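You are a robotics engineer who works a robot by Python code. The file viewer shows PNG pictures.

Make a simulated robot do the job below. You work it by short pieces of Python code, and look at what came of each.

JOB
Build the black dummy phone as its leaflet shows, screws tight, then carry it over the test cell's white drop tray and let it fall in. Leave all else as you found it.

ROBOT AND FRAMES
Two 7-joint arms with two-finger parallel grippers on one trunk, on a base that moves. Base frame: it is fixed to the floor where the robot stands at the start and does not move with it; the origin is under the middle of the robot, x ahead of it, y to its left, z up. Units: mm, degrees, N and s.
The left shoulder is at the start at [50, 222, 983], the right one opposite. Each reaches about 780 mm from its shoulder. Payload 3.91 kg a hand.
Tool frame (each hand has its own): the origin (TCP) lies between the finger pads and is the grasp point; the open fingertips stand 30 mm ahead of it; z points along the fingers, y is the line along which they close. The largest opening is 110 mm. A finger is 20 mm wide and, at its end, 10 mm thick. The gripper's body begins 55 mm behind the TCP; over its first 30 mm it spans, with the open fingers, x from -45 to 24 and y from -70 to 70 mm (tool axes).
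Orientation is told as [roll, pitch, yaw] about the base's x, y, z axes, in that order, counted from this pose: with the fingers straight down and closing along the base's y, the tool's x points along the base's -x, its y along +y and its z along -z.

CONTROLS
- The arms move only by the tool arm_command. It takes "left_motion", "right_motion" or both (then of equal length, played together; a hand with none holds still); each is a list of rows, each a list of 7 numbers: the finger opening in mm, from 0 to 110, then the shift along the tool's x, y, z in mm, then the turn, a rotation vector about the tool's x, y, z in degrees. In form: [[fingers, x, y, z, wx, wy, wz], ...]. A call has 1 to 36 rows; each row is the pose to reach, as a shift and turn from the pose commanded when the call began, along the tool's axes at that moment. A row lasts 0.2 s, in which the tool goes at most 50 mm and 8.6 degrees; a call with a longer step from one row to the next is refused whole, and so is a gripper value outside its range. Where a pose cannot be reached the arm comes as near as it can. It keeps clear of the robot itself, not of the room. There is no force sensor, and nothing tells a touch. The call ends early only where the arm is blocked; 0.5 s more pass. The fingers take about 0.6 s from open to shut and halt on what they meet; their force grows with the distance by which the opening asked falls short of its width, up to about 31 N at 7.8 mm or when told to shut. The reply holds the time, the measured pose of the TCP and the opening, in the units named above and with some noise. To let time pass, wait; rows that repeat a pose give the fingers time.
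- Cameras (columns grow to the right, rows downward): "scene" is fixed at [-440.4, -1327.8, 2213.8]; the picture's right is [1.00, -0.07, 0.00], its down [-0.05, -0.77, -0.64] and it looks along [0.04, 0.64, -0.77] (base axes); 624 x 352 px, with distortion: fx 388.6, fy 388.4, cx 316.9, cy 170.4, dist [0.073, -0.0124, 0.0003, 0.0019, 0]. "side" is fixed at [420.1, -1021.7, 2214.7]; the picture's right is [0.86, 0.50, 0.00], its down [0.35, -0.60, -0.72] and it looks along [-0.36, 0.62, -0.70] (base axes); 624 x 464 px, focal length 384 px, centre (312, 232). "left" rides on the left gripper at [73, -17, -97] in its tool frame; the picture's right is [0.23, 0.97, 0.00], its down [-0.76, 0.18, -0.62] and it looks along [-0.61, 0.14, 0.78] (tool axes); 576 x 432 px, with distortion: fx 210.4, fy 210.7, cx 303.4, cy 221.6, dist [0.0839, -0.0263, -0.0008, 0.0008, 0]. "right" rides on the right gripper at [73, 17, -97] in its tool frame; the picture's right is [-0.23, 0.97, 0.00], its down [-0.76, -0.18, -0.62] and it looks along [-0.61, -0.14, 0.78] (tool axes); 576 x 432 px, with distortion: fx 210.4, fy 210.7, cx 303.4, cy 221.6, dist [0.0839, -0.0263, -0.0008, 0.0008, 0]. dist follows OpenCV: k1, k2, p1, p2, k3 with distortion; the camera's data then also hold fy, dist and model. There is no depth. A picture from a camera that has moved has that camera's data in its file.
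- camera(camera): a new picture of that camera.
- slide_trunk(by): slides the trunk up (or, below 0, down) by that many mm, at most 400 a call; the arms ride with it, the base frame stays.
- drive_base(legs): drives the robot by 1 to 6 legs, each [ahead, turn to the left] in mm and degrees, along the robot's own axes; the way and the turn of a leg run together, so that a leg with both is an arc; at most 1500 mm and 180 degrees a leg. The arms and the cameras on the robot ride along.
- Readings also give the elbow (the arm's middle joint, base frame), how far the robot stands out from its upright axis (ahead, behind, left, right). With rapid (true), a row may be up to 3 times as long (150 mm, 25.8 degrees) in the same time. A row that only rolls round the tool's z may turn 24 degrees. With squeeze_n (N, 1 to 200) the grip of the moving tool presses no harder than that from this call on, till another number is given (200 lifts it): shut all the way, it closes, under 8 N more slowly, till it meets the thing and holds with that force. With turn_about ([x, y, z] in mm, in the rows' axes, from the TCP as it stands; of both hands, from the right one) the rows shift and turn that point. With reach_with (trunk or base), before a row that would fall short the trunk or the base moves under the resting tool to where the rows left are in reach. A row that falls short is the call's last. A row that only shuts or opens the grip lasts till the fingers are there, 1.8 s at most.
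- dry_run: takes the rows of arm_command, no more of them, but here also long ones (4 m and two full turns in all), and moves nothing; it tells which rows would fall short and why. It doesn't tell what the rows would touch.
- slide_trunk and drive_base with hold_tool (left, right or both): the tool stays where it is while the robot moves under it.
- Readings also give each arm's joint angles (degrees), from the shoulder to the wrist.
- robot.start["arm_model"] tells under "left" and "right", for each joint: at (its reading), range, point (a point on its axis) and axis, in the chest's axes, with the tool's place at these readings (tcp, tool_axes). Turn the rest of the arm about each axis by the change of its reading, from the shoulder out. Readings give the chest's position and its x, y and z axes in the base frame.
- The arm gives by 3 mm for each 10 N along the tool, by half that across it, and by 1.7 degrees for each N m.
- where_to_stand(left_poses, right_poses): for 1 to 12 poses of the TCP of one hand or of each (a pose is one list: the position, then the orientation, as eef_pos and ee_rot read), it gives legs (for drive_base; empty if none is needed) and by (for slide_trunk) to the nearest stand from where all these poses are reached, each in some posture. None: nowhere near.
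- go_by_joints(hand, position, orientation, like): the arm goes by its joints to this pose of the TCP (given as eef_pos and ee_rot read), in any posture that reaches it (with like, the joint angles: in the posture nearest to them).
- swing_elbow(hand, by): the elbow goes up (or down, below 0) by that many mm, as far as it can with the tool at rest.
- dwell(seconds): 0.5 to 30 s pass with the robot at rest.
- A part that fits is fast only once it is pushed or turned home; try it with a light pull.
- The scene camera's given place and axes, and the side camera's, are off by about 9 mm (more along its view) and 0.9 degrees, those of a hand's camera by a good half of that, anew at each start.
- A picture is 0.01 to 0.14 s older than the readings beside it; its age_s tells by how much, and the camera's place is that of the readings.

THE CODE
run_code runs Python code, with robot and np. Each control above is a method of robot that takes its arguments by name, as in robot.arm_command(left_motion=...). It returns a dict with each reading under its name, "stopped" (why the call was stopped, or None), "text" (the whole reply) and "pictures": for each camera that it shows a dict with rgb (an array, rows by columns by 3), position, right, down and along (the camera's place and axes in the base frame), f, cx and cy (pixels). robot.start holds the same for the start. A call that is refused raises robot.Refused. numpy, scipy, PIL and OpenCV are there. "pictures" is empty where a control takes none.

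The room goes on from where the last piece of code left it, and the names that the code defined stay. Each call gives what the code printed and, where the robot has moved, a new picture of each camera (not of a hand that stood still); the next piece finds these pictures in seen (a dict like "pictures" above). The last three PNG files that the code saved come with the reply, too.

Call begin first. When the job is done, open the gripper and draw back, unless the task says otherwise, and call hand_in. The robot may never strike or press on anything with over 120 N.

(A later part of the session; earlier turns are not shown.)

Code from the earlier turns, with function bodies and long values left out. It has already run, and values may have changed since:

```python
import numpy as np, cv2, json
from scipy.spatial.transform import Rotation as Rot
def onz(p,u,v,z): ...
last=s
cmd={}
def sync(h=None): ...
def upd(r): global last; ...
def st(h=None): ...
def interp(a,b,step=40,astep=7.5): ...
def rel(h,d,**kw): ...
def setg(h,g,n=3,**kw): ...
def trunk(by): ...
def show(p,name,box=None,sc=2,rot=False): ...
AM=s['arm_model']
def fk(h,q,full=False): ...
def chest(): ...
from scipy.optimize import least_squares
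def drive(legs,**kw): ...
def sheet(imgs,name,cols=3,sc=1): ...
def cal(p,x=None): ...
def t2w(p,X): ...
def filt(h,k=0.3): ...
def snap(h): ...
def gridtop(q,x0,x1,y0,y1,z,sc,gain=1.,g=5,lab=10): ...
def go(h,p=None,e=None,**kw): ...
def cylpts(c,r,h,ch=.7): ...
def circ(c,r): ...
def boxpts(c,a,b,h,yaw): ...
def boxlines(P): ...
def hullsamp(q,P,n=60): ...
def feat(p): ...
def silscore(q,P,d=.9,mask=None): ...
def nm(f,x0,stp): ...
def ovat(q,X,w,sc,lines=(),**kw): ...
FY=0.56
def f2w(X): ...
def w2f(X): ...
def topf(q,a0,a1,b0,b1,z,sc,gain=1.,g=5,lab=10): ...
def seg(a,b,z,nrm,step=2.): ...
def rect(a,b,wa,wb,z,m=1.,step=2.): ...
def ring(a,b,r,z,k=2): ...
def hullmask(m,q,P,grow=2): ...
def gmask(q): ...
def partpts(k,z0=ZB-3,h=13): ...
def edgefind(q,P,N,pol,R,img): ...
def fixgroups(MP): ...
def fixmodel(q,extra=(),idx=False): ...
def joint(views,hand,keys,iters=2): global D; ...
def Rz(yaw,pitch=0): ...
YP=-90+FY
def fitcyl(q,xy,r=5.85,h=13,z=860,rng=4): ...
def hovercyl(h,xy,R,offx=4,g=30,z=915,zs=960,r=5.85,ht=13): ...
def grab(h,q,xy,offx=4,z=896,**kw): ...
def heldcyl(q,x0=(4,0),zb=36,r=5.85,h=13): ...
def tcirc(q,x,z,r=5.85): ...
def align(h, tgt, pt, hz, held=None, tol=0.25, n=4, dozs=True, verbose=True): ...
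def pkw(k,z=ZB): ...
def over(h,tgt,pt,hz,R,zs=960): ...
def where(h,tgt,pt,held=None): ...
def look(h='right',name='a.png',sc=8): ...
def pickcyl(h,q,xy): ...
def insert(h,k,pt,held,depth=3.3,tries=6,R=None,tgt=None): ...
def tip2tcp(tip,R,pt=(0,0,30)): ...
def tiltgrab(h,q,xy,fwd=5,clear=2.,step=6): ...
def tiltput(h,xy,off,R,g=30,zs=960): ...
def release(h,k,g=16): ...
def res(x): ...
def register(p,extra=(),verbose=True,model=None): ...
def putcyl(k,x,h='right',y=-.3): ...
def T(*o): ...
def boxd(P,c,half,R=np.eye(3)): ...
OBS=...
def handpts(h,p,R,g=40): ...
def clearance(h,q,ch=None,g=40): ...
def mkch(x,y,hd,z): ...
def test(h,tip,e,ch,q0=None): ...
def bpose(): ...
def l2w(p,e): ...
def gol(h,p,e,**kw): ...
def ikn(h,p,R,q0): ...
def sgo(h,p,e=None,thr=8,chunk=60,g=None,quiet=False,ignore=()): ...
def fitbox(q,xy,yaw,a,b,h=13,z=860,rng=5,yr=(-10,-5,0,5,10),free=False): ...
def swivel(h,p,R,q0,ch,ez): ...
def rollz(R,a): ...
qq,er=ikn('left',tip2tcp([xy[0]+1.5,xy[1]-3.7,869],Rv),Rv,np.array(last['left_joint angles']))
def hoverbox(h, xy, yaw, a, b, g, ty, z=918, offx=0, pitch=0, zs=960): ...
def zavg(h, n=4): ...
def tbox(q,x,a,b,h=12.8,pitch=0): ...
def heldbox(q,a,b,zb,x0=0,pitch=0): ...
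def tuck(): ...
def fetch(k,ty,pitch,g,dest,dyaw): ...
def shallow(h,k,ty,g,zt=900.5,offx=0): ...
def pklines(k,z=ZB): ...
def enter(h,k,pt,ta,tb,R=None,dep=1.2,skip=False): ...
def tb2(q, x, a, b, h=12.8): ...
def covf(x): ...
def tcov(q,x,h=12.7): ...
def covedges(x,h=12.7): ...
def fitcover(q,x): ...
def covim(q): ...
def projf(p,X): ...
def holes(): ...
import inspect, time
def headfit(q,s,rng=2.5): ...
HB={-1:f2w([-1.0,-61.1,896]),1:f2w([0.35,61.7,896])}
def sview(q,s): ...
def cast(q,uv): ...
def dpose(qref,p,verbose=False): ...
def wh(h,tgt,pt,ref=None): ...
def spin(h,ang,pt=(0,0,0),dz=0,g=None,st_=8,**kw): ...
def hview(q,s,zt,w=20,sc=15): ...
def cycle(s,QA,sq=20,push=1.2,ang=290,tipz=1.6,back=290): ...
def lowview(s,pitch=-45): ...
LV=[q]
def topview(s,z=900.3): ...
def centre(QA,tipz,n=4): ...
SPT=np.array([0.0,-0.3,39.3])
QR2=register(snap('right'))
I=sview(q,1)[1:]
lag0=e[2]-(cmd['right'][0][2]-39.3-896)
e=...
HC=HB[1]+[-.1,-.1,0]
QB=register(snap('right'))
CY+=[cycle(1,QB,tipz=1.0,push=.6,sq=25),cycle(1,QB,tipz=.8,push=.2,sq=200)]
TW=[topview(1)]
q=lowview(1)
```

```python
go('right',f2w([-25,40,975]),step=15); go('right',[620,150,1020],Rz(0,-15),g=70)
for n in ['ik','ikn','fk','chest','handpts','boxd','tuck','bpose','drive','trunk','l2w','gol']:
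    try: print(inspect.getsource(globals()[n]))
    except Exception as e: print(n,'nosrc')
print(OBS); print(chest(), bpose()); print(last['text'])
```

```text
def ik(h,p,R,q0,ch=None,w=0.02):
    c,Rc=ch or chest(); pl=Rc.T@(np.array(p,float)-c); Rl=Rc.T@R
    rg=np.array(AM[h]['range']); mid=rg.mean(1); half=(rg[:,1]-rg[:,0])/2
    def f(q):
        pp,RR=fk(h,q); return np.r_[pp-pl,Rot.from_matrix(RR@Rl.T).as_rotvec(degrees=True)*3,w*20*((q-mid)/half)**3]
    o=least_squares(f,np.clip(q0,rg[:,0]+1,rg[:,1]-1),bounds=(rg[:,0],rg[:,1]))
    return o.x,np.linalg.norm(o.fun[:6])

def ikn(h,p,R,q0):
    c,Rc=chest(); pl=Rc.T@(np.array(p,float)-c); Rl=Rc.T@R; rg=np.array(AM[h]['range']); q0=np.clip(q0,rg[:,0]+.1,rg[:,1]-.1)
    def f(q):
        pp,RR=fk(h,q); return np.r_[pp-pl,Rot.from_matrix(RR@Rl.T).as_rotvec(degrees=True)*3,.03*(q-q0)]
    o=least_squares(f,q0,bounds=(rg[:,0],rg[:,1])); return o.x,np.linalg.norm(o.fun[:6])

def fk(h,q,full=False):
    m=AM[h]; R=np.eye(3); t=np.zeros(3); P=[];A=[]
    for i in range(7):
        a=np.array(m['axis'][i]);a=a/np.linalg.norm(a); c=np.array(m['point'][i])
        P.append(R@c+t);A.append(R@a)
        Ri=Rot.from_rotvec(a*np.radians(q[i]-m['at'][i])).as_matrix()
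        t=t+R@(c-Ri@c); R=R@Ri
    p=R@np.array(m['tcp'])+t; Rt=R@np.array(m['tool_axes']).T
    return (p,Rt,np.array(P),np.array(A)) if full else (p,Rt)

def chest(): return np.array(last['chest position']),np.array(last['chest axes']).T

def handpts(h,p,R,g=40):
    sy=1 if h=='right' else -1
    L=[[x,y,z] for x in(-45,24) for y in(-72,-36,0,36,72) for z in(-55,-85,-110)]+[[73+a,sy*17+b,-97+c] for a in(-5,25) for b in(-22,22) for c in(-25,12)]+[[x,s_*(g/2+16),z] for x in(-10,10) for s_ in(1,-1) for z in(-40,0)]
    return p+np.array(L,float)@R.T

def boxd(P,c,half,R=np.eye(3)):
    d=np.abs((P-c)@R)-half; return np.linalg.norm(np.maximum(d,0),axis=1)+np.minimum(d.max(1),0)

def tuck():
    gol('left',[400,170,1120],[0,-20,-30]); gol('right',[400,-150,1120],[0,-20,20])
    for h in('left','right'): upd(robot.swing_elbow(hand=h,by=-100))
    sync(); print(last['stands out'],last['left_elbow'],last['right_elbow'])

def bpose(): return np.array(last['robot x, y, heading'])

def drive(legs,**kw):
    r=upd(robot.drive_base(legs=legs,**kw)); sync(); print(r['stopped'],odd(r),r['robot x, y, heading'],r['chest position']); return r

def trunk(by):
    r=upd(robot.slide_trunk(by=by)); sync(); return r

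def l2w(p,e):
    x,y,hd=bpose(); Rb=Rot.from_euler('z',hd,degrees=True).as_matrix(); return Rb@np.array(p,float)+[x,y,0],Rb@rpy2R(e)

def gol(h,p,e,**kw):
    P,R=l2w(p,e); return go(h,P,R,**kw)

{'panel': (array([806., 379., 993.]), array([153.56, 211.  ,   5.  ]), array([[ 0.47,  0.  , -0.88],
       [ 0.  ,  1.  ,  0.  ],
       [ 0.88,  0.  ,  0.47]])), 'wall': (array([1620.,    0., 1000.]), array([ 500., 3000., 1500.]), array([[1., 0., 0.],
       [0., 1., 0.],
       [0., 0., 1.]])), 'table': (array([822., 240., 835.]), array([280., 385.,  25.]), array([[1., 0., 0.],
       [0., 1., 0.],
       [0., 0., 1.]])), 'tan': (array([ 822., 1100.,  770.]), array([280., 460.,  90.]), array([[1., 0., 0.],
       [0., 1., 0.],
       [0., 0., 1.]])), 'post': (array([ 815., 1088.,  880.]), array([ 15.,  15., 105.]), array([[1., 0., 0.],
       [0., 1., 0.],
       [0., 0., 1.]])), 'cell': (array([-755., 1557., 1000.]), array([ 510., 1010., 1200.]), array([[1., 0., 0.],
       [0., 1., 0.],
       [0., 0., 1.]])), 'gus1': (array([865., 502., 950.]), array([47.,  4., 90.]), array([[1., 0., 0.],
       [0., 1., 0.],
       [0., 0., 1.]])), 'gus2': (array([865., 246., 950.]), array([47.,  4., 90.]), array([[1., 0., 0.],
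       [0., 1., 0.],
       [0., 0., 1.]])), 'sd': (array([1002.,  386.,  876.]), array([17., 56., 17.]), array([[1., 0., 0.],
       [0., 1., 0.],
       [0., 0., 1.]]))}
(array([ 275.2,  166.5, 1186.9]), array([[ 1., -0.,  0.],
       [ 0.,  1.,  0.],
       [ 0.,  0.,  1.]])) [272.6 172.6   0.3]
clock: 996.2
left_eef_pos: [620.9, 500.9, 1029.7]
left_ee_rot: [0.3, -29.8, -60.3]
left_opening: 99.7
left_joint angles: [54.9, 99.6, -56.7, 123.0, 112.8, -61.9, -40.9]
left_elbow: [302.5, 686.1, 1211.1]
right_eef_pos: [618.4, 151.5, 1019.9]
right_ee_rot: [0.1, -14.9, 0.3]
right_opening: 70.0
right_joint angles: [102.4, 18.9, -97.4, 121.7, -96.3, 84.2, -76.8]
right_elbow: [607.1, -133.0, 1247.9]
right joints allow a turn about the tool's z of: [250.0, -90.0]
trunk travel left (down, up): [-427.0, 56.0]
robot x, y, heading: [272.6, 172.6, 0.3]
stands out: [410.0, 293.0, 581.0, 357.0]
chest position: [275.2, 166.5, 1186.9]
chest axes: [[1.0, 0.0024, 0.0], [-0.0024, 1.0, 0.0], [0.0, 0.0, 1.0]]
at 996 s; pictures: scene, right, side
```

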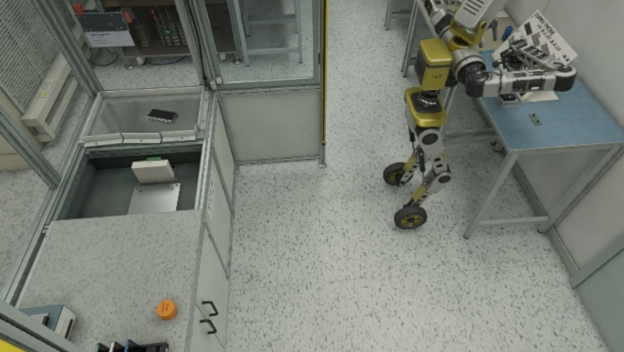

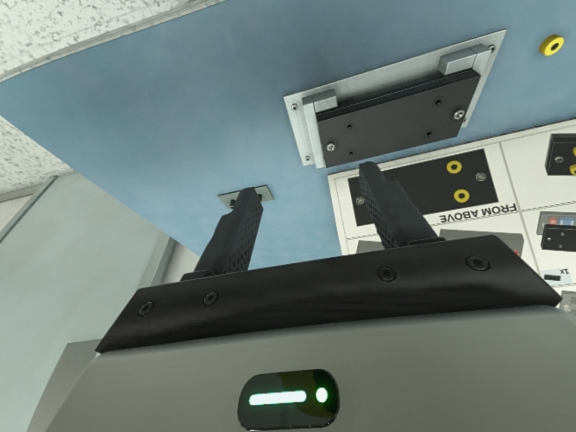

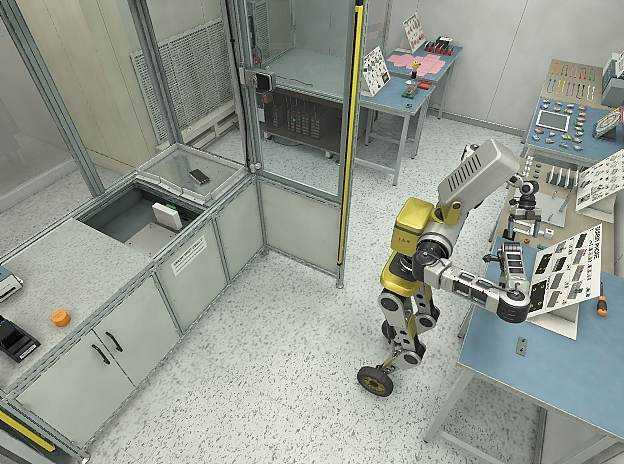

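```python
def chof(x,y,hd,z): return np.array([x,y,z],float),Rot.from_euler('z',hd,degrees=True).as_matrix()
def ikz(h,p,R,q0,ch,ez):
    c,Rc=ch; pl=Rc.T@(np.array(p,float)-c); Rl=Rc.T@R; rg=np.array(AM[h]['range'])
    def f(q):
        pp,RR,P,A=fk(h,q,True); return np.r_[pp-pl,Rot.from_matrix(RR@Rl.T).as_rotvec(degrees=True)*3,.05*(P[3][2]-ez)]
    o=least_squares(f,np.clip(q0,rg[:,0]+1,rg[:,1]-1),bounds=(rg[:,0],rg[:,1]),max_nfev=40); return o.x,np.linalg.norm(o.fun[:6])
def sdpose(th,y=372,top=True,dyaw=0):
    R=Rz(-90+dyaw,90-th) if top else Rz(90+dyaw,-(90-th)); return np.array([1002,y,876.])-R[:,2]*19,R
t0=time.time()
for (x,y,hd) in[(275,10,70),(275,-60,70),(275,60,80),(275,-60,85),(275,0,55),(800,-420,100),(820,-340,110)]:
  for z in(1230,1130):
    for th in(35,50):
        ch=chof(x,y,hd,z); p,R=sdpose(th); out=[]
        for ez in(-150,-60,40):
            qj,er=ikz('right',p,R,np.array([70,40,-70,50,-60,30,70.]),ch,ez); cl,el=clearance('right',qj,ch,g=60); cl=[c for c in cl if c[2]!='sd' and c[1:]!=('hand','table')]
            out.append((round(er),cl[0] if cl else None,int(el[2])))
        print(x,y,hd,z,th,out,qj.round())
print(time.time()-t0)
```

```text
275 10 70 1230 35 [(6, (-19, 'fore', 'panel'), 1112), (6, (-19, 'fore', 'panel'), 1112), (6, (-18, 'fore', 'panel'), 1114)] [ 59.  46. -96.  10.   0.  52. -97.]
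275 10 70 1230 50 [(6, (-42, 'fore', 'panel'), 1131), (6, (-42, 'fore', 'panel'), 1132), (6, (-42, 'fore', 'panel'), 1132)] [ 64.  44. -82.   9. -40.  53. -78.]
275 10 70 1130 35 [(0, (18, 'hand', 'gus2'), 996), (0, (18, 'hand', 'gus2'), 1070), (0, (7, 'fore', 'panel'), 1125)] [  94.   58. -147.   41.   26.   44.  -98.]
275 10 70 1130 50 [(0, (-23, 'fore', 'panel'), 1016), (0, (-3, 'fore', 'panel'), 1070), (0, (-23, 'fore', 'panel'), 1135)] [  97.   53. -147.   35.    0.   48.  -75.]
275 -60 70 1230 35 [(29, (-8, 'fore', 'panel'), 1115), (29, (-8, 'fore', 'panel'), 1115), (29, (-8, 'fore', 'panel'), 1115)] [ 60.  39. -62.   8. -40.  43. -89.]
275 -60 70 1230 50 [(32, (-33, 'fore', 'panel'), 1133), (32, (-34, 'fore', 'panel'), 1133), (32, (-34, 'fore', 'panel'), 1133)] [ 65.  37. -61.   8. -67.  46. -71.]
275 -60 70 1130 35 [(5, (4, 'fore', 'panel'), 1061), (5, (3, 'fore', 'panel'), 1062), (5, (2, 'fore', 'panel'), 1062)] [ 72.  42. -74.   8. -40.  54. -81.]
275 -60 70 1130 50 [(13, (-28, 'fore', 'panel'), 1081), (13, (-29, 'fore', 'panel'), 1081), (13, (-29, 'fore', 'panel'), 1081)] [ 77.  40. -75.   8. -62.  57. -65.]
275 60 80 1230 35 [(0, (2, 'fore', 'panel'), 1097), (0, (-24, 'fore', 'panel'), 1169), (1, (-36, 'fore', 'panel'), 1178)] [  72.   70. -147.   38.   53.   52. -120.]
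275 60 80 1230 50 [(0, (-21, 'fore', 'panel'), 1099), (0, (-29, 'fore', 'panel'), 1170), (0, (-42, 'fore', 'panel'), 1202)] [  84.   71. -147.   42.   19.   42.  -97.]
275 60 80 1130 35 [(0, (18, 'hand', 'gus2'), 980), (0, (18, 'hand', 'gus2'), 1070), (0, (16, 'fore', 'panel'), 1120)] [ 114.   89. -147.   57.   -4.   41.  -92.]
275 60 80 1130 50 [(0, (-13, 'fore', 'panel'), 982), (0, (3, 'fore', 'panel'), 1070), (0, (-10, 'fore', 'panel'), 1131)] [ 120.   86. -147.   56.  -34.   45.  -66.]
275 -60 85 1230 35 [(9, (-19, 'fore', 'panel'), 1112), (9, (-19, 'fore', 'panel'), 1112), (9, (-18, 'fore', 'panel'), 1113)] [ 47.  57. -68.   9. -15.  51. -95.]
275 -60 85 1230 50 [(10, (-45, 'fore', 'panel'), 1132), (10, (-45, 'fore', 'panel'), 1132), (10, (-45, 'fore', 'panel'), 1132)] [ 56.  56. -76.   8. -36.  52. -78.]
275 -60 85 1130 35 [(0, (12, 'fore', 'panel'), 993), (0, (18, 'hand', 'gus2'), 1070), (0, (7, 'fore', 'panel'), 1119)] [  93.   71. -147.   37.   25.   44.  -97.]
275 -60 85 1130 50 [(0, (-22, 'fore', 'panel'), 1028), (0, (-6, 'fore', 'panel'), 1070), (0, (-23, 'fore', 'panel'), 1126)] [  96.   66. -147.   31.   -0.   49.  -74.]
275 0 55 1230 35 [(37, (-15, 'fore', 'panel'), 1116), (37, (-15, 'fore', 'panel'), 1116), (37, (-15, 'fore', 'panel'), 1117)] [ 63.  25. -53.   7. -58.  43. -88.]
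275 0 55 1230 50 [(40, (-42, 'fore', 'panel'), 1133), (40, (-42, 'fore', 'panel'), 1133), (40, (-42, 'fore', 'panel'), 1133)] [ 68.  24. -68.   8. -66.  45. -72.]
275 0 55 1130 35 [(14, (-2, 'fore', 'panel'), 1061), (14, (-3, 'fore', 'panel'), 1062), (14, (-3, 'fore', 'panel'), 1062)] [ 74.  28. -70.   7. -48.  53. -80.]
275 0 55 1130 50 [(22, (-31, 'fore', 'panel'), 1081), (22, (-32, 'fore', 'panel'), 1081), (22, (-32, 'fore', 'panel'), 1081)] [ 79.  26. -76.   8. -64.  56. -66.]
800 -420 100 1230 35 [(0, (18, 'hand', 'gus2'), 1083), (0, (18, 'hand', 'gus2'), 1140), (1, (18, 'hand', 'gus2'), 1143)] [  76.   15. -147.   24. -113.    7.   83.]
800 -420 100 1230 50 [(13, (18, 'hand', 'gus2'), 1131), (13, (18, 'hand', 'gus2'), 1131), (13, (18, 'hand', 'gus2'), 1131)] [  71.   13. -100.    8.  -86.   28.   10.]
800 -420 100 1130 35 [(0, (-22, 'upper', 'wall'), 993), (0, (-49, 'upper', 'wall'), 1070), (0, (-7, 'upper', 'wall'), 1142)] [  96.   23. -147.   49. -122.   15.   89.]
800 -420 100 1130 50 [(0, (19, 'hand', 'gus2'), 1032), (0, (3, 'upper', 'wall'), 1070), (0, (19, 'hand', 'gus2'), 1125)] [  92.   17. -147.   29.  -49.   30.   18.]
820 -340 110 1230 35 [(9, (-111, 'upper', 'wall'), 1143), (9, (-100, 'upper', 'wall'), 1172), (9, (-82, 'upper', 'wall'), 1198)] [  85.   49. -129.   78. -164.   37.  113.]
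820 -340 110 1230 50 [(0, (-95, 'upper', 'wall'), 1080), (0, (-99, 'upper', 'wall'), 1170), (0, (-50, 'upper', 'wall'), 1240)] [  97.   41. -147.   73. -132.   24.   97.]
820 -340 110 1130 35 [(0, (-123, 'upper', 'wall'), 980), (0, (-141, 'upper', 'wall'), 1070), (0, (-103, 'upper', 'wall'), 1169)] [ 107.   53. -142.   91. -157.   39.  109.]
820 -340 110 1130 50 [(0, (-100, 'upper', 'wall'), 990), (0, (-126, 'upper', 'wall'), 1070), (0, (-102, 'upper', 'wall'), 1169)] [ 106.   53. -134.   83. -120.   39.   73.]
13.779674053192139
at 996 s; pictures: none, as the robot has not moved
```

```python
def clr(h,qj,ch,g=60):
    c,Rc=ch; p,R,P,A=fk(h,qj,True); P=c+P@Rc.T; p=c+Rc@p; R=Rc@R; t=np.linspace(0,1,13)[:,None]
    parts={'upper':(P[1]+t*(P[3]-P[1]),60),'fore':(P[3]+t*(P[5]-P[3]),52),'wrist':(P[5]+t*(p-R[:,2]*110-P[5]),45),'hand':(handpts(h,p,R,g),0)}
    return sorted((round(float(boxd(X,*o).min()-r)),n,k) for n,(X,r) in parts.items() for k,o in OBS.items() if k!='sd'),P[3]
for (x,y,hd) in[(280,0,80),(280,0,95),(280,-60,95),(280,60,70)]:
  for z in(1100,1030):
    for th in(32,):
        ch=chof(x,y,hd,z); p,R=sdpose(th,362); out=[]
        for ez in(-120,-50,20,90):
            qj,er=ikz('right',p,R,np.array([70,60,-100,50,20,40,-90.]),ch,ez); cl,el=clr('right',qj,ch); cl=[c for c in cl if c[1]!='hand']
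            out.append((round(er),cl[0],int(el[2])))
            if ez==-50: qq=qj
        print(x,y,hd,z,th,out,qq.round())
print(clr('right',qq,ch)[0][:6])
```

```text
280 0 80 1100 32 [(0, (39, 'wrist', 'table'), 983), (0, (39, 'wrist', 'table'), 1055), (0, (39, 'fore', 'panel'), 1103), (0, (39, 'fore', 'panel'), 1103)] [ 14.  82. -25.  56. -33.  42. -74.]
280 0 80 1030 32 [(0, (-10, 'upper', 'table'), 910), (0, (39, 'wrist', 'table'), 980), (0, (39, 'wrist', 'table'), 1027), (0, (39, 'wrist', 'table'), 1027)] [ -0.  80.   9.  60. -58.  51. -56.]
280 0 95 1100 32 [(0, (39, 'wrist', 'table'), 980), (0, (39, 'wrist', 'table'), 1050), (0, (22, 'fore', 'panel'), 1120), (0, (-37, 'fore', 'panel'), 1165)] [ 114.  113. -121.   59.  -36.   47.  -76.]
280 0 95 1030 32 [(0, (-10, 'upper', 'table'), 909), (0, (39, 'wrist', 'table'), 980), (0, (39, 'wrist', 'table'), 1050), (0, (10, 'fore', 'panel'), 1119)] [ 115.  115. -105.   63.  -55.   55.  -61.]
280 -60 95 1100 32 [(0, (39, 'wrist', 'table'), 980), (0, (39, 'wrist', 'table'), 1050), (0, (22, 'fore', 'panel'), 1119), (0, (-21, 'fore', 'panel'), 1147)] [ 130.  104. -138.   51.  -34.   45.  -75.]
280 -60 95 1030 32 [(0, (-3, 'upper', 'table'), 916), (0, (39, 'wrist', 'table'), 980), (0, (39, 'wrist', 'table'), 1050), (0, (4, 'fore', 'panel'), 1120)] [ 129.  106. -118.   56.  -58.   53.  -59.]
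280 60 70 1100 32 [(0, (39, 'wrist', 'table'), 979), (0, (39, 'wrist', 'table'), 1050), (0, (33, 'fore', 'panel'), 1114), (0, (33, 'fore', 'panel'), 1114)] [ 42.  78. -52.  58. -37.  44. -73.]
280 60 70 1030 32 [(0, (0, 'upper', 'table'), 919), (0, (39, 'wrist', 'table'), 980), (0, (39, 'wrist', 'table'), 1050), (0, (39, 'wrist', 'table'), 1056)] [ 33.  78. -26.  63. -57.  52. -57.]
[(17, 'hand', 'table'), (18, 'hand', 'gus2'), (39, 'wrist', 'table'), (45, 'wrist', 'gus2'), (46, 'hand', 'wall'), (52, 'fore', 'gus2')]
at 996 s; pictures: none, as the robot has not moved
```

```python
go('right',[600,100,1080],Rz(10,-15)); go('left',[600,440,1090],Rz(-40,-20))
tuck(); st('right'); st('left')
drive([[0,92]]); drive([[-140,0]]); x,y,hd=bpose(); drive([[0,75-hd]]); print(last['stands out'])
```

```text
[444.0, 293.0, 487.0, 482.0] [536.4, 582.1, 1112.4] [556.9, -243.8, 1158.7]
right pos [ 672.8   23.  1119.5] rot [ -0.1 -19.8  20.4] open 70.0 cmd [ 672.8   23.  1119.5] J [  78.8   42.3  -52.9  123.5  -98.3  108.3 -126.7] elb [ 556.9 -243.8 1158.7]
left pos [ 672.2  344.8 1120.4] rot [  0.  -20.  -29.9] open 99.7 cmd [ 672.2  344.8 1120.4] J [  65.9   42.8  -36.   123.7   80.  -114.8   36. ] elb [ 536.4  582.1 1112.4]
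None [] [273.8, 166.4, 92.0] [275.4, 166.2, 1188.8]
None [] [281.5, 25.6, 91.9] [280.3, 25.5, 1188.5]
None [] [278.9, 29.1, 75.7] [279.9, 26.0, 1188.4]
[444.0, 293.0, 487.0, 481.0]
at 1010 s; pictures: scene, right, left, side
```

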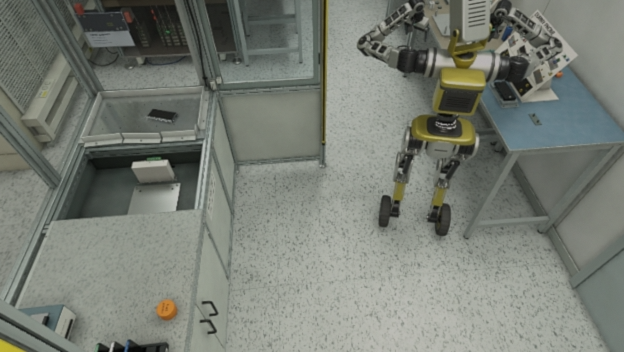

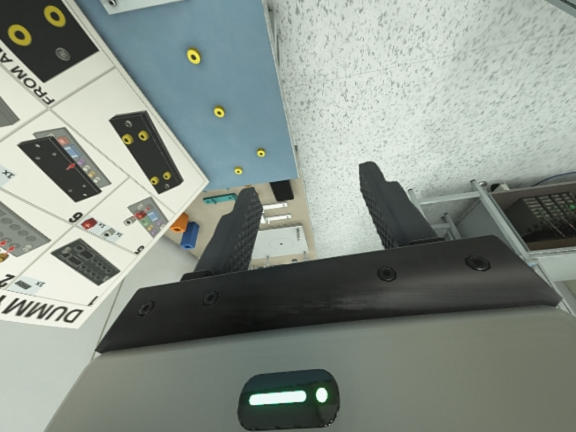

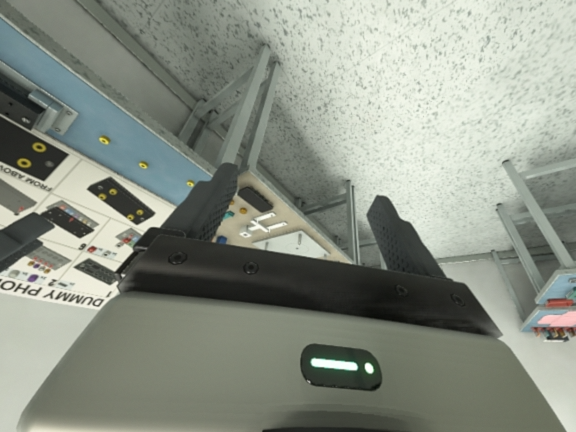

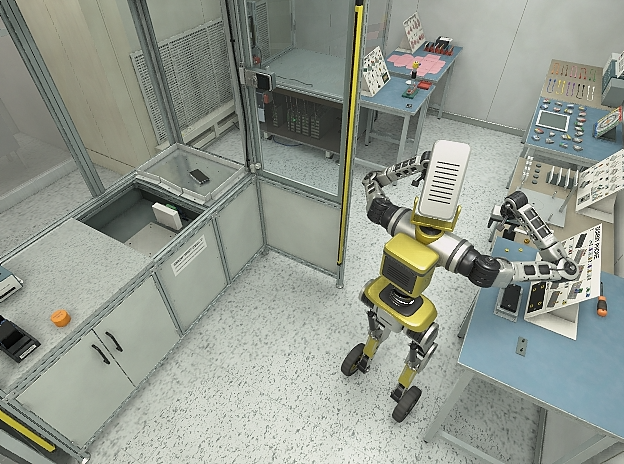

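```python
st('right')
def sim(h,wps,ch=None,q=None,start=None,g=60):
    q=np.array(last[h+'_joint angles']) if q is None else q; cur=start or cmd[h]; ch=ch or chest(); c,Rc=ch; rg=np.array(AM[h]['range'])
    for p,R in wps:
        worst=[]
        for P,RR in interp(cur,(np.array(p,float),R),50,12):
            pl=Rc.T@(P-c); Rl=Rc.T@RR; q0=np.clip(q,rg[:,0]+.1,rg[:,1]-.1)
            def f(x):
                pp,R2=fk(h,x); return np.r_[pp-pl,Rot.from_matrix(R2@Rl.T).as_rotvec(degrees=True)*3,.03*(x-q0)]
            o=least_squares(f,q0,bounds=(rg[:,0],rg[:,1])); q=o.x; cl,el=clr(h,q,ch,g); worst.append((cl[0],round(np.linalg.norm(o.fun[:6]))))
        cur=(np.array(p,float),R); print(p,q.round(),'elb',el.round(),min(worst)[0],'err',max(w[1] for w in worst))
    return q,cur
W1=[([600,330,1080],Rz(70,-10)),([690,220,1060],Rz(25,0)),([780,80,1050],Rz(-25,0)),([880,-10,1030],Rz(-70,0)),([1000,20,1000],Rz(-90,20))]
qq,cur=sim('right',W1)
```

```text
right pos [ 520.5  374.2 1119.7] rot [ -0.1 -19.7  95.7] open 70.0 cmd [ 520.5  374.2 1119.7] J [  78.9   42.3  -53.   123.4  -98.3  108.2 -126.7] elb [ 745.   189.7 1159.1]
[600, 330, 1080] [  72.   57.  -52.  126.  -94.  111. -112.] elb [ 784.  123. 1147.] (39, 'upper', 'panel') err 0
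[690, 220, 1060] [ 65.  91. -51. 131. -80. 100. -88.] elb [ 800.  -41. 1195.] (54, 'upper', 'panel') err 0
[780, 80, 1050] [ 68. 129. -68. 130. -76.  85. -77.] elb [ 701. -197. 1260.] (33, 'hand', 'panel') err 0
[880, -10, 1030] [ 67. 135. -80. 108. -77.  80. -61.] elb [ 679. -212. 1267.] (46, 'hand', 'panel') err 0
[1000, 20, 1000] [ 78. 118. -89.  72. -63.  73. -65.] elb [ 740. -166. 1214.] (48, 'hand', 'wall') err 0
at 1010 s; pictures: none, as the robot has not moved
```

```python
W1=[([600,330,1080],Rz(70,-10)),([680,220,1050],Rz(25,0)),([760,60,1040],Rz(-25,0)),([870,-30,1020],Rz(-70,0)),([990,20,990],Rz(-90,15))]
for p,R in W1: sgo('right',p,R,thr=15)
```

```text
[ 599.94  329.73 1079.76] [  84.3   60.1  -64.7  125.8  -90.1  104.8 -110.6] [(49, 'upper', 'panel'), (57, 'fore', 'panel'), (127, 'upper', 'gus2')] [ 790.43  113.52 1172.84]
[ 680.48  220.   1050.  ] [ 76.9  89.4 -63.2 132.4 -80.5 100.2 -86.1] [(95, 'hand', 'panel'), (109, 'hand', 'gus2'), (121, 'fore', 'panel')] [ 801.51  -35.5  1184.68]
[ 759.97   60.24 1040.3 ] [ 78.8 133.1 -73.1 135.4 -78.4  90.4 -76.1] [(66, 'hand', 'panel'), (111, 'wrist', 'panel'), (131, 'hand', 'gus2')] [ 683.64 -219.32 1223.6 ]
[ 869.52  -30.03 1019.79] [ 77.9 138.  -83.1 110.9 -82.   85.8 -61.2] [(93, 'hand', 'panel'), (153, 'wrist', 'panel'), (159, 'hand', 'table')] [ 663.6  -231.99 1228.08]
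[990.    19.88 989.85] [ 87.  118.4 -92.2  76.3 -74.4  77.7 -59.1] [(57, 'hand', 'wall'), (77, 'fore', 'wall'), (84, 'wrist', 'wall')] [ 739.37 -169.7  1194.64]
at 1027 s; pictures: scene, right, side
```

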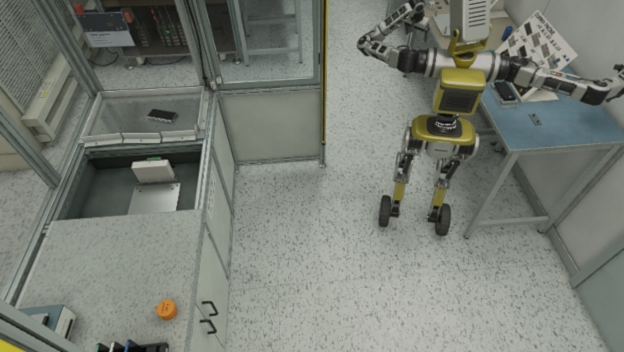

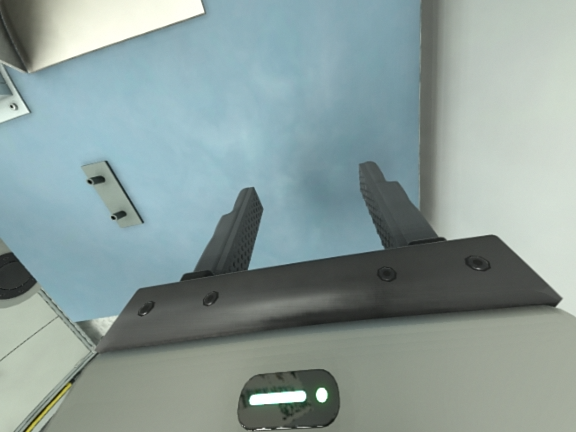

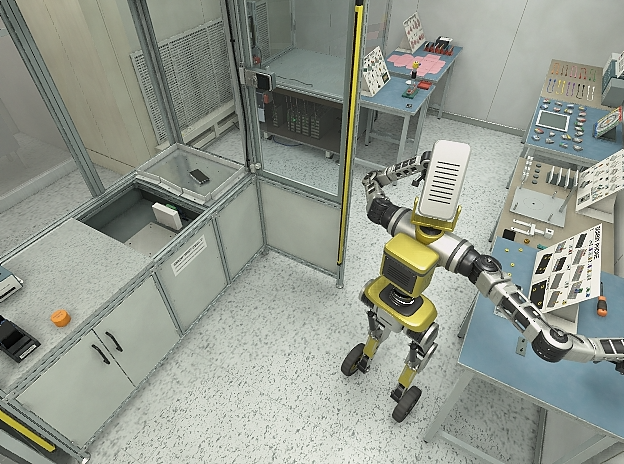

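```python
sgo('right',[990,70,1060],Rz(-90,50),thr=15)
trunk(-95); st('right'); print(chest()[0])
upd(robot.swing_elbow(hand='right',by=-50)); sync('right'); st('right')
sgo('right',[1000,170,950],Rz(-90,60),thr=15)
p=snap('right'); q=cal(p); SDV=[q]; show(p,'a.png',sc=2)
```

```text
[ 989.85   70.39 1059.82] [102.2 123.1 -91.4  74.8 -53.7  74.5 -67. ] [(59, 'hand', 'wall'), (79, 'fore', 'wall'), (86, 'wrist', 'wall')] [ 724.07 -185.65 1152.06]
right pos [989.4  70.9 965.2] rot [  0.   49.8 -90.1] open 70.0 cmd [989.4  70.9 965.2] J [102.3 122.9 -91.2  74.6 -53.9  74.8 -66.7] elb [ 726.1 -187.  1053.2]
[ 279.9   25.4 1087.7]
right pos [989.5  70.9 965.1] rot [  0.1  49.9 -90.2] open 70.0 cmd [989.5  70.9 965.1] J [124.9 123.6 -93.7  74.6 -71.2  85.8 -61. ] elb [ 729.1 -163.5 1004.2]
[1000.03  170.36  950.12] [ 135.   117.6 -112.4   72.7  -62.6   69.8  -62.5] [(46, 'hand', 'wall'), (66, 'fore', 'wall'), (73, 'wrist', 'wall')] [ 751.77 -128.36  996.47]
at 1034 s; pictures: scene, right, left, side, a.png
```

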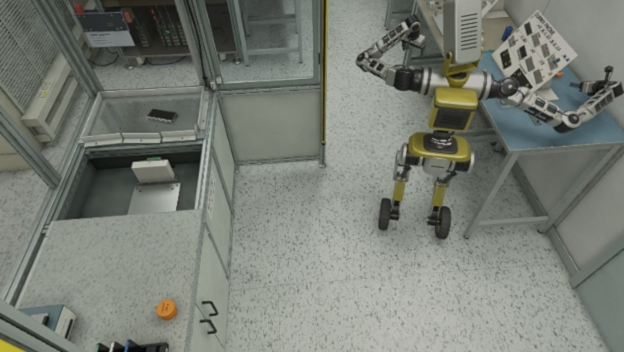

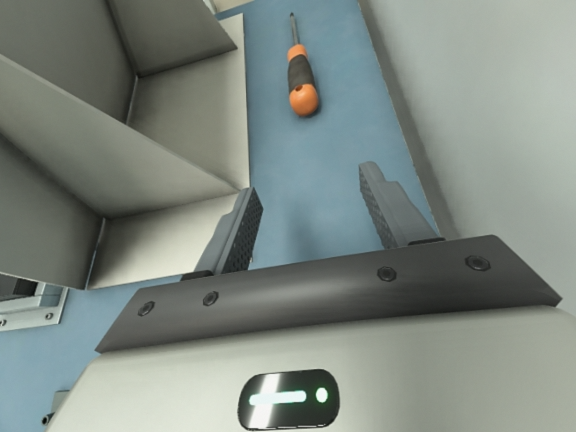

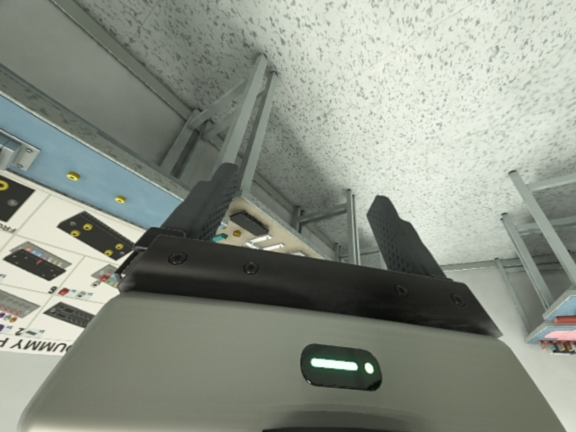

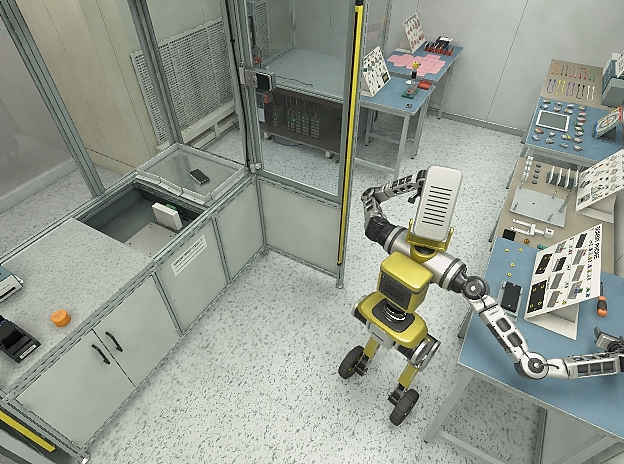

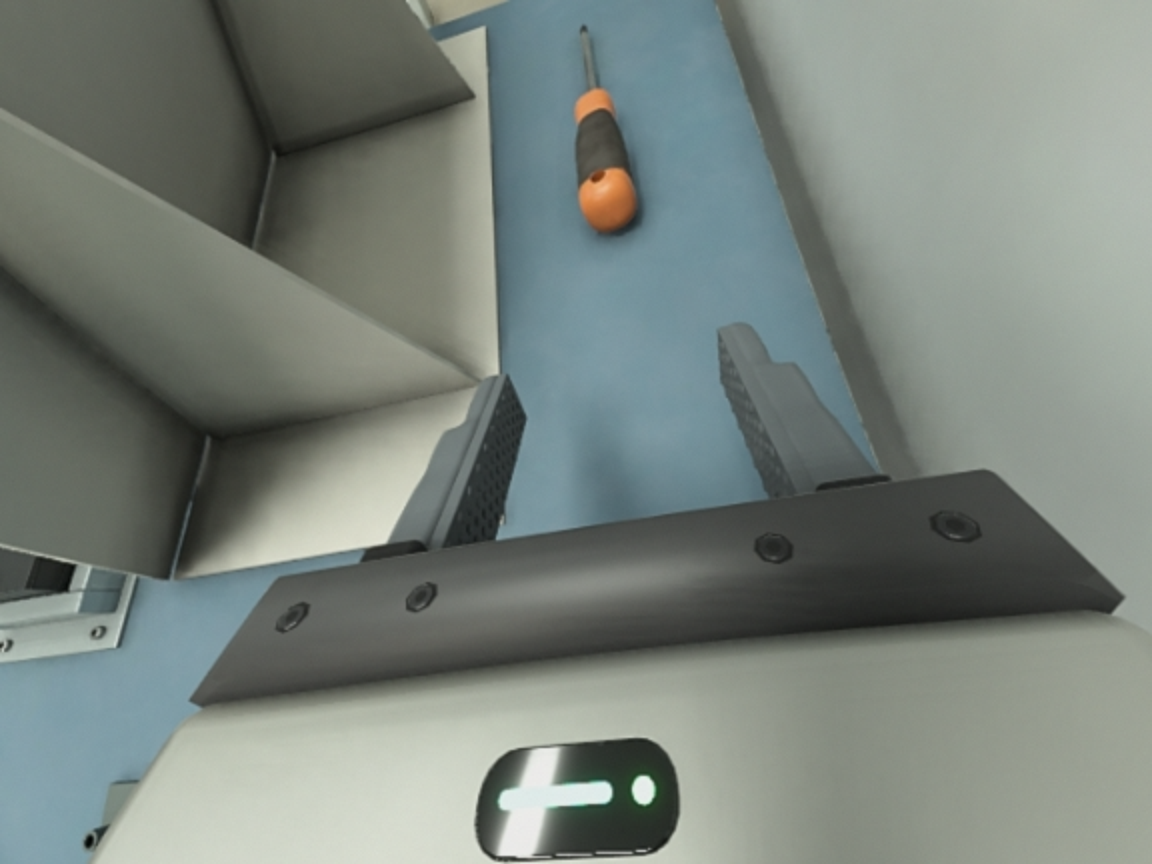

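```python
print('gusset corner',onz(q,240,190,862),onz(q,237,48,862),'sheet edge',onz(q,248,150,862),'wall',onz(q,410,160,860))
print('butt',onz(q,305,112,876),'neck',onz(q,296,47,876),'tip',onz(q,292,13,866))
sgo('right',[1003,260,940],Rz(-90,60),thr=12); SDV.append(cal(snap('right')))
sgo('right',[1003,340,935],Rz(-90,60),thr=12); SDV.append(cal(snap('right')))
q=SDV[-1]
sheet([gridtop(x,970,1040,315,550,876,5,g=10,lab=20) for x in SDV[1:]],'a.png',1)
show(q,'b.png',box=(240,0,400,200),sc=5)
```

```text
gusset corner [911.91 255.82 862.  ] [910.22 508.36 862.  ] sheet edge [923.09 310.97 862.  ] wall [1100.09  249.58  860.  ]
butt [1001.94  332.76  876.  ] neck [1002.34  446.25  876.  ] tip [1003.    540.18  866.  ]
[1002.91  260.27  940.09] [ 141.3  106.3 -131.7   69.5  -55.1   55.9  -61.8] [(27, 'hand', 'gus2'), (44, 'hand', 'wall'), (64, 'fore', 'wall')] [ 780.88  -87.71 1024.29]
[1002.37  340.09  934.61] [ 130.7   86.1 -147.7   62.2  -19.7   41.2  -76. ] [(19, 'hand', 'gus2'), (45, 'hand', 'wall'), (46, 'hand', 'sd')] [ 804.05  -23.95 1094.22]
at 1038 s; pictures: scene, right, side, a.png, b.png
```

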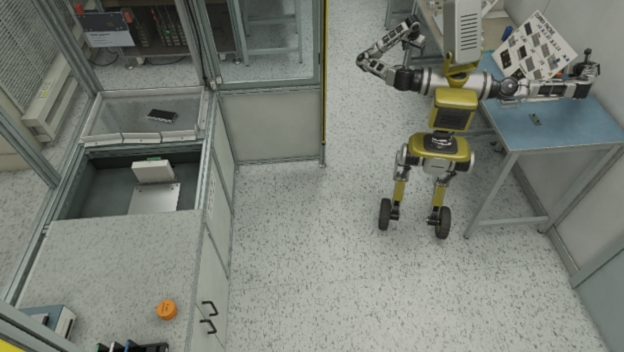

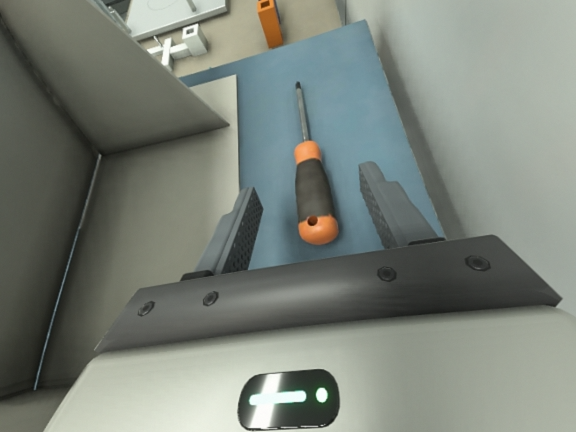

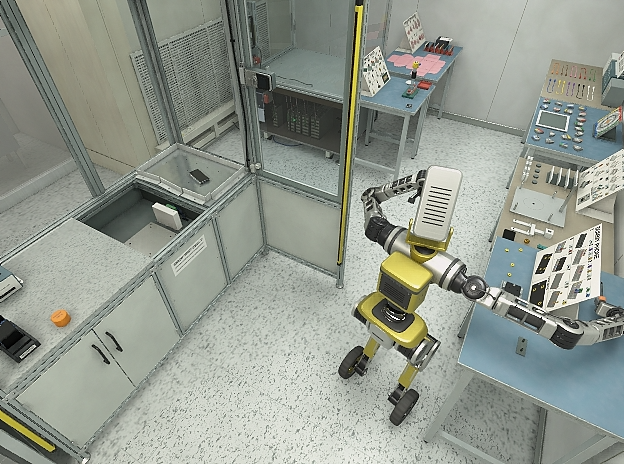

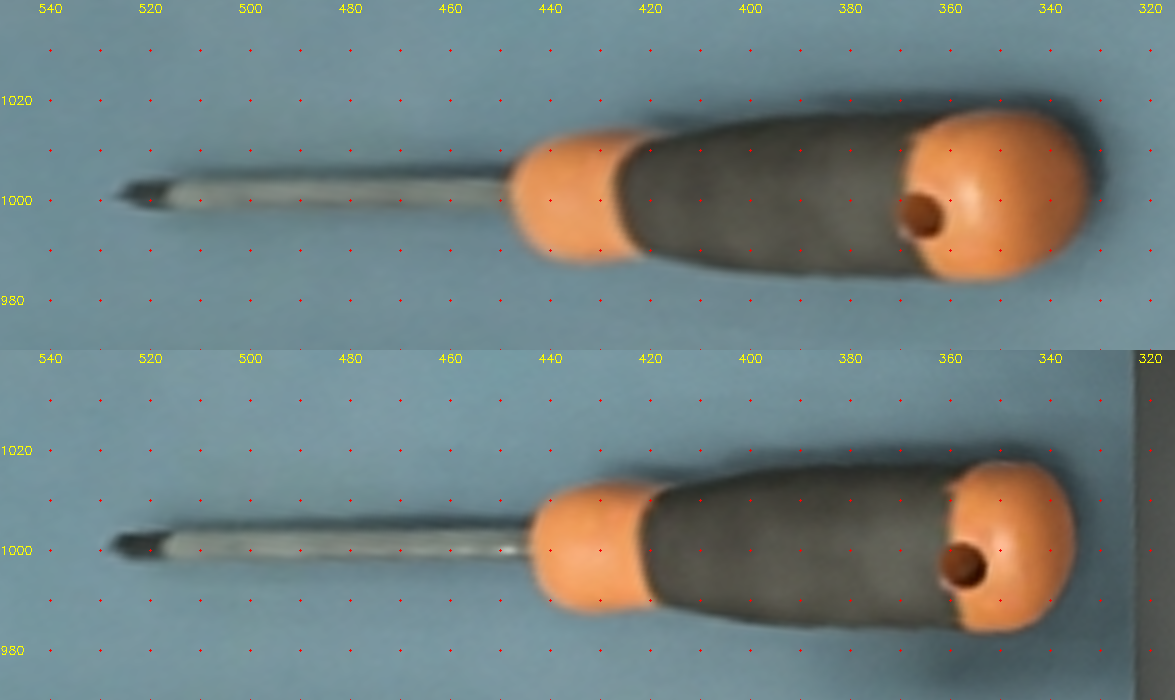

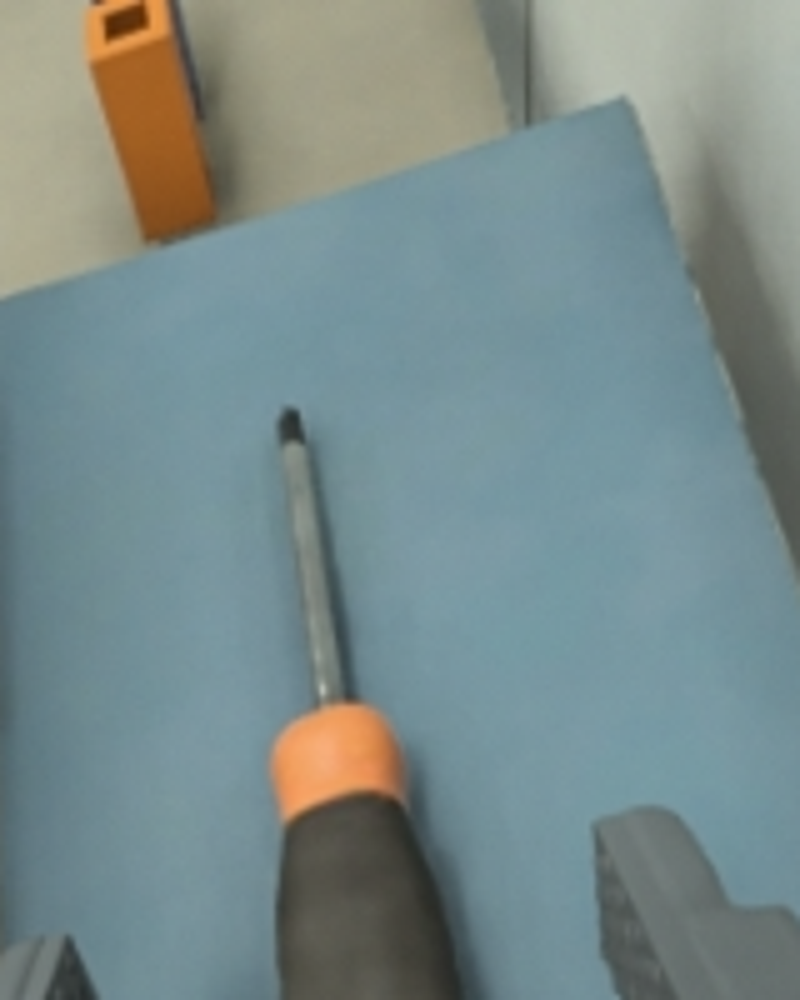

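```python
upd(robot.swing_elbow(hand='right',by=-50)); sync('right'); st('right')
RS=Rz(-90,58); GP=np.array([1001.3,377,876.])-RS[:,2]*23; print(GP)
sgo('right',[GP[0],GP[1],915],RS,thr=10,g=60,ignore=[('hand','sd')])
sgo('right',[GP[0],GP[1],895],RS,thr=10,ignore=[('hand','sd')])
q=cal(snap('right')); SDV.append(q); print(q['tcp'][0]); print(clr('right',np.array(last['right_joint angles']),chest())[0][:6])
sheet([gridtop(q,960,1045,315,550,876,5,g=10,lab=20)],'a.png',1)
```

```text
right pos [1003.2  340.1  935.9] rot [  0.4  60.  -89.5] open 70.0 cmd [1003.2  340.1  935.9] J [ 17.1  84.8 -21.   62.3 -40.2  45.3 -65.8] elb [ 801.5  -29.5 1058.5]
[1001.3   357.49  888.19]
[1000.85  357.17  914.52] [ 24.8  78.5 -22.7  59.7 -52.6  47.5 -60.4] [(16, 'hand', 'gus2'), (29, 'hand', 'sd'), (43, 'wrist', 'gus2')] [ 800.1   -11.84 1033.03]
[1001.54  357.41  894.58] [ 24.6  76.  -22.6  57.4 -52.5  47.3 -63.2] [(17, 'hand', 'gus2'), (24, 'hand', 'table'), (28, 'hand', 'sd')] [ 798.21   -6.33 1021.64]
[1001.05  357.59  893.09]
[(17, 'hand', 'gus2'), (24, 'hand', 'table'), (43, 'fore', 'gus2'), (44, 'wrist', 'gus2'), (47, 'hand', 'wall'), (47, 'wrist', 'table')]
at 1043 s; pictures: scene, right, side, a.png
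```

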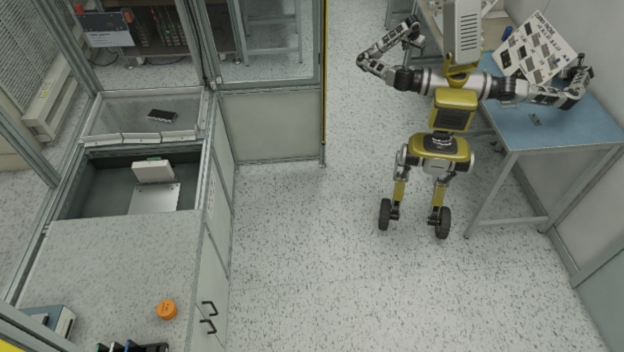

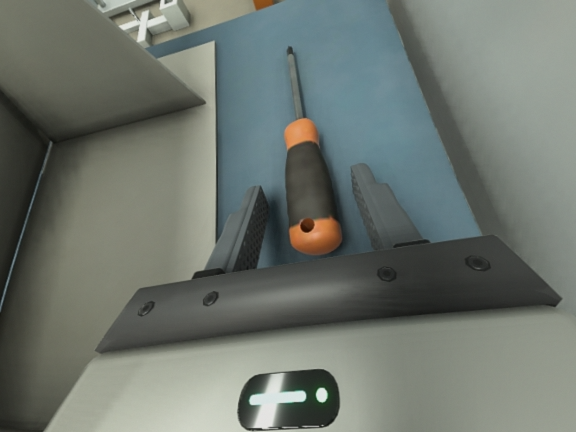

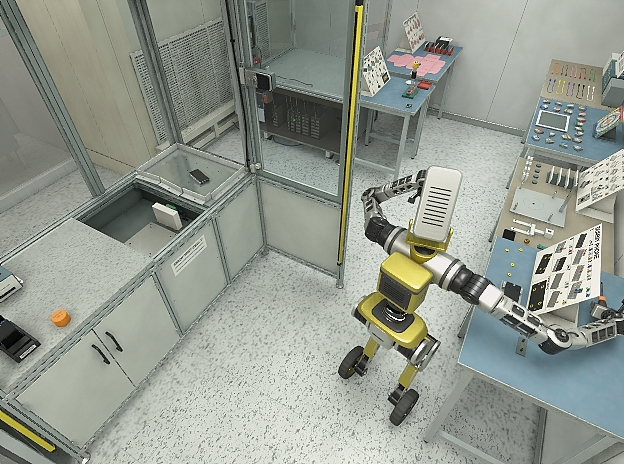

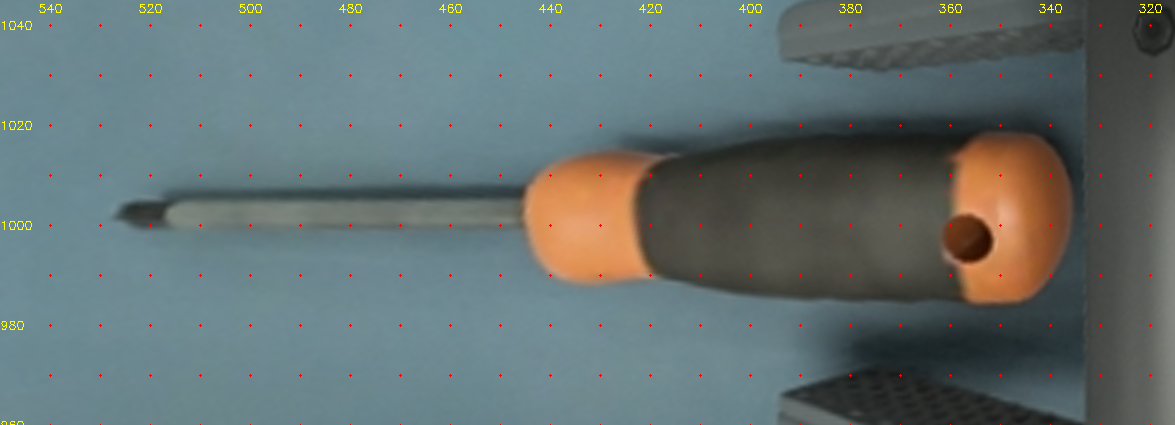

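```python
go('right',[1001.7,GP[1],888.5],RS,step=3); SD0=cal(snap('right')); print(SD0['tcp'][0])
setg('right',0,2,squeeze_n=200); st('right'); SD1=cal(snap('right')); GRIPPOSE=cmd['right']
rel('right',[0,0,4],step=2); SD2=cal(snap('right')); st('right')
sheet([x['rgb'][20:280,230:390] for x in(SD0,SD1,SD2)],'a.png',3,sc=3)
```

```text
[1001.7   356.88  887.64]
right pos [1002.   357.3  888. ] rot [  0.6  57.9 -89.4] open 32.7 cmd [1001.79  357.47  888.41] J [ 23.9  75.8 -22.5  57.3 -52.4  46.7 -64. ] elb [ 797.2   -8.9 1017.9]
right pos [1001.2  357.2  890.9] rot [  0.6  57.9 -89.7] open 32.7 cmd [1001.79  357.47  892.41] J [ 24.1  76.2 -22.6  57.6 -52.5  46.9 -63.5] elb [ 798.4   -5.6 1020.8]
at 1046 s; pictures: scene, right, side, a.png
```

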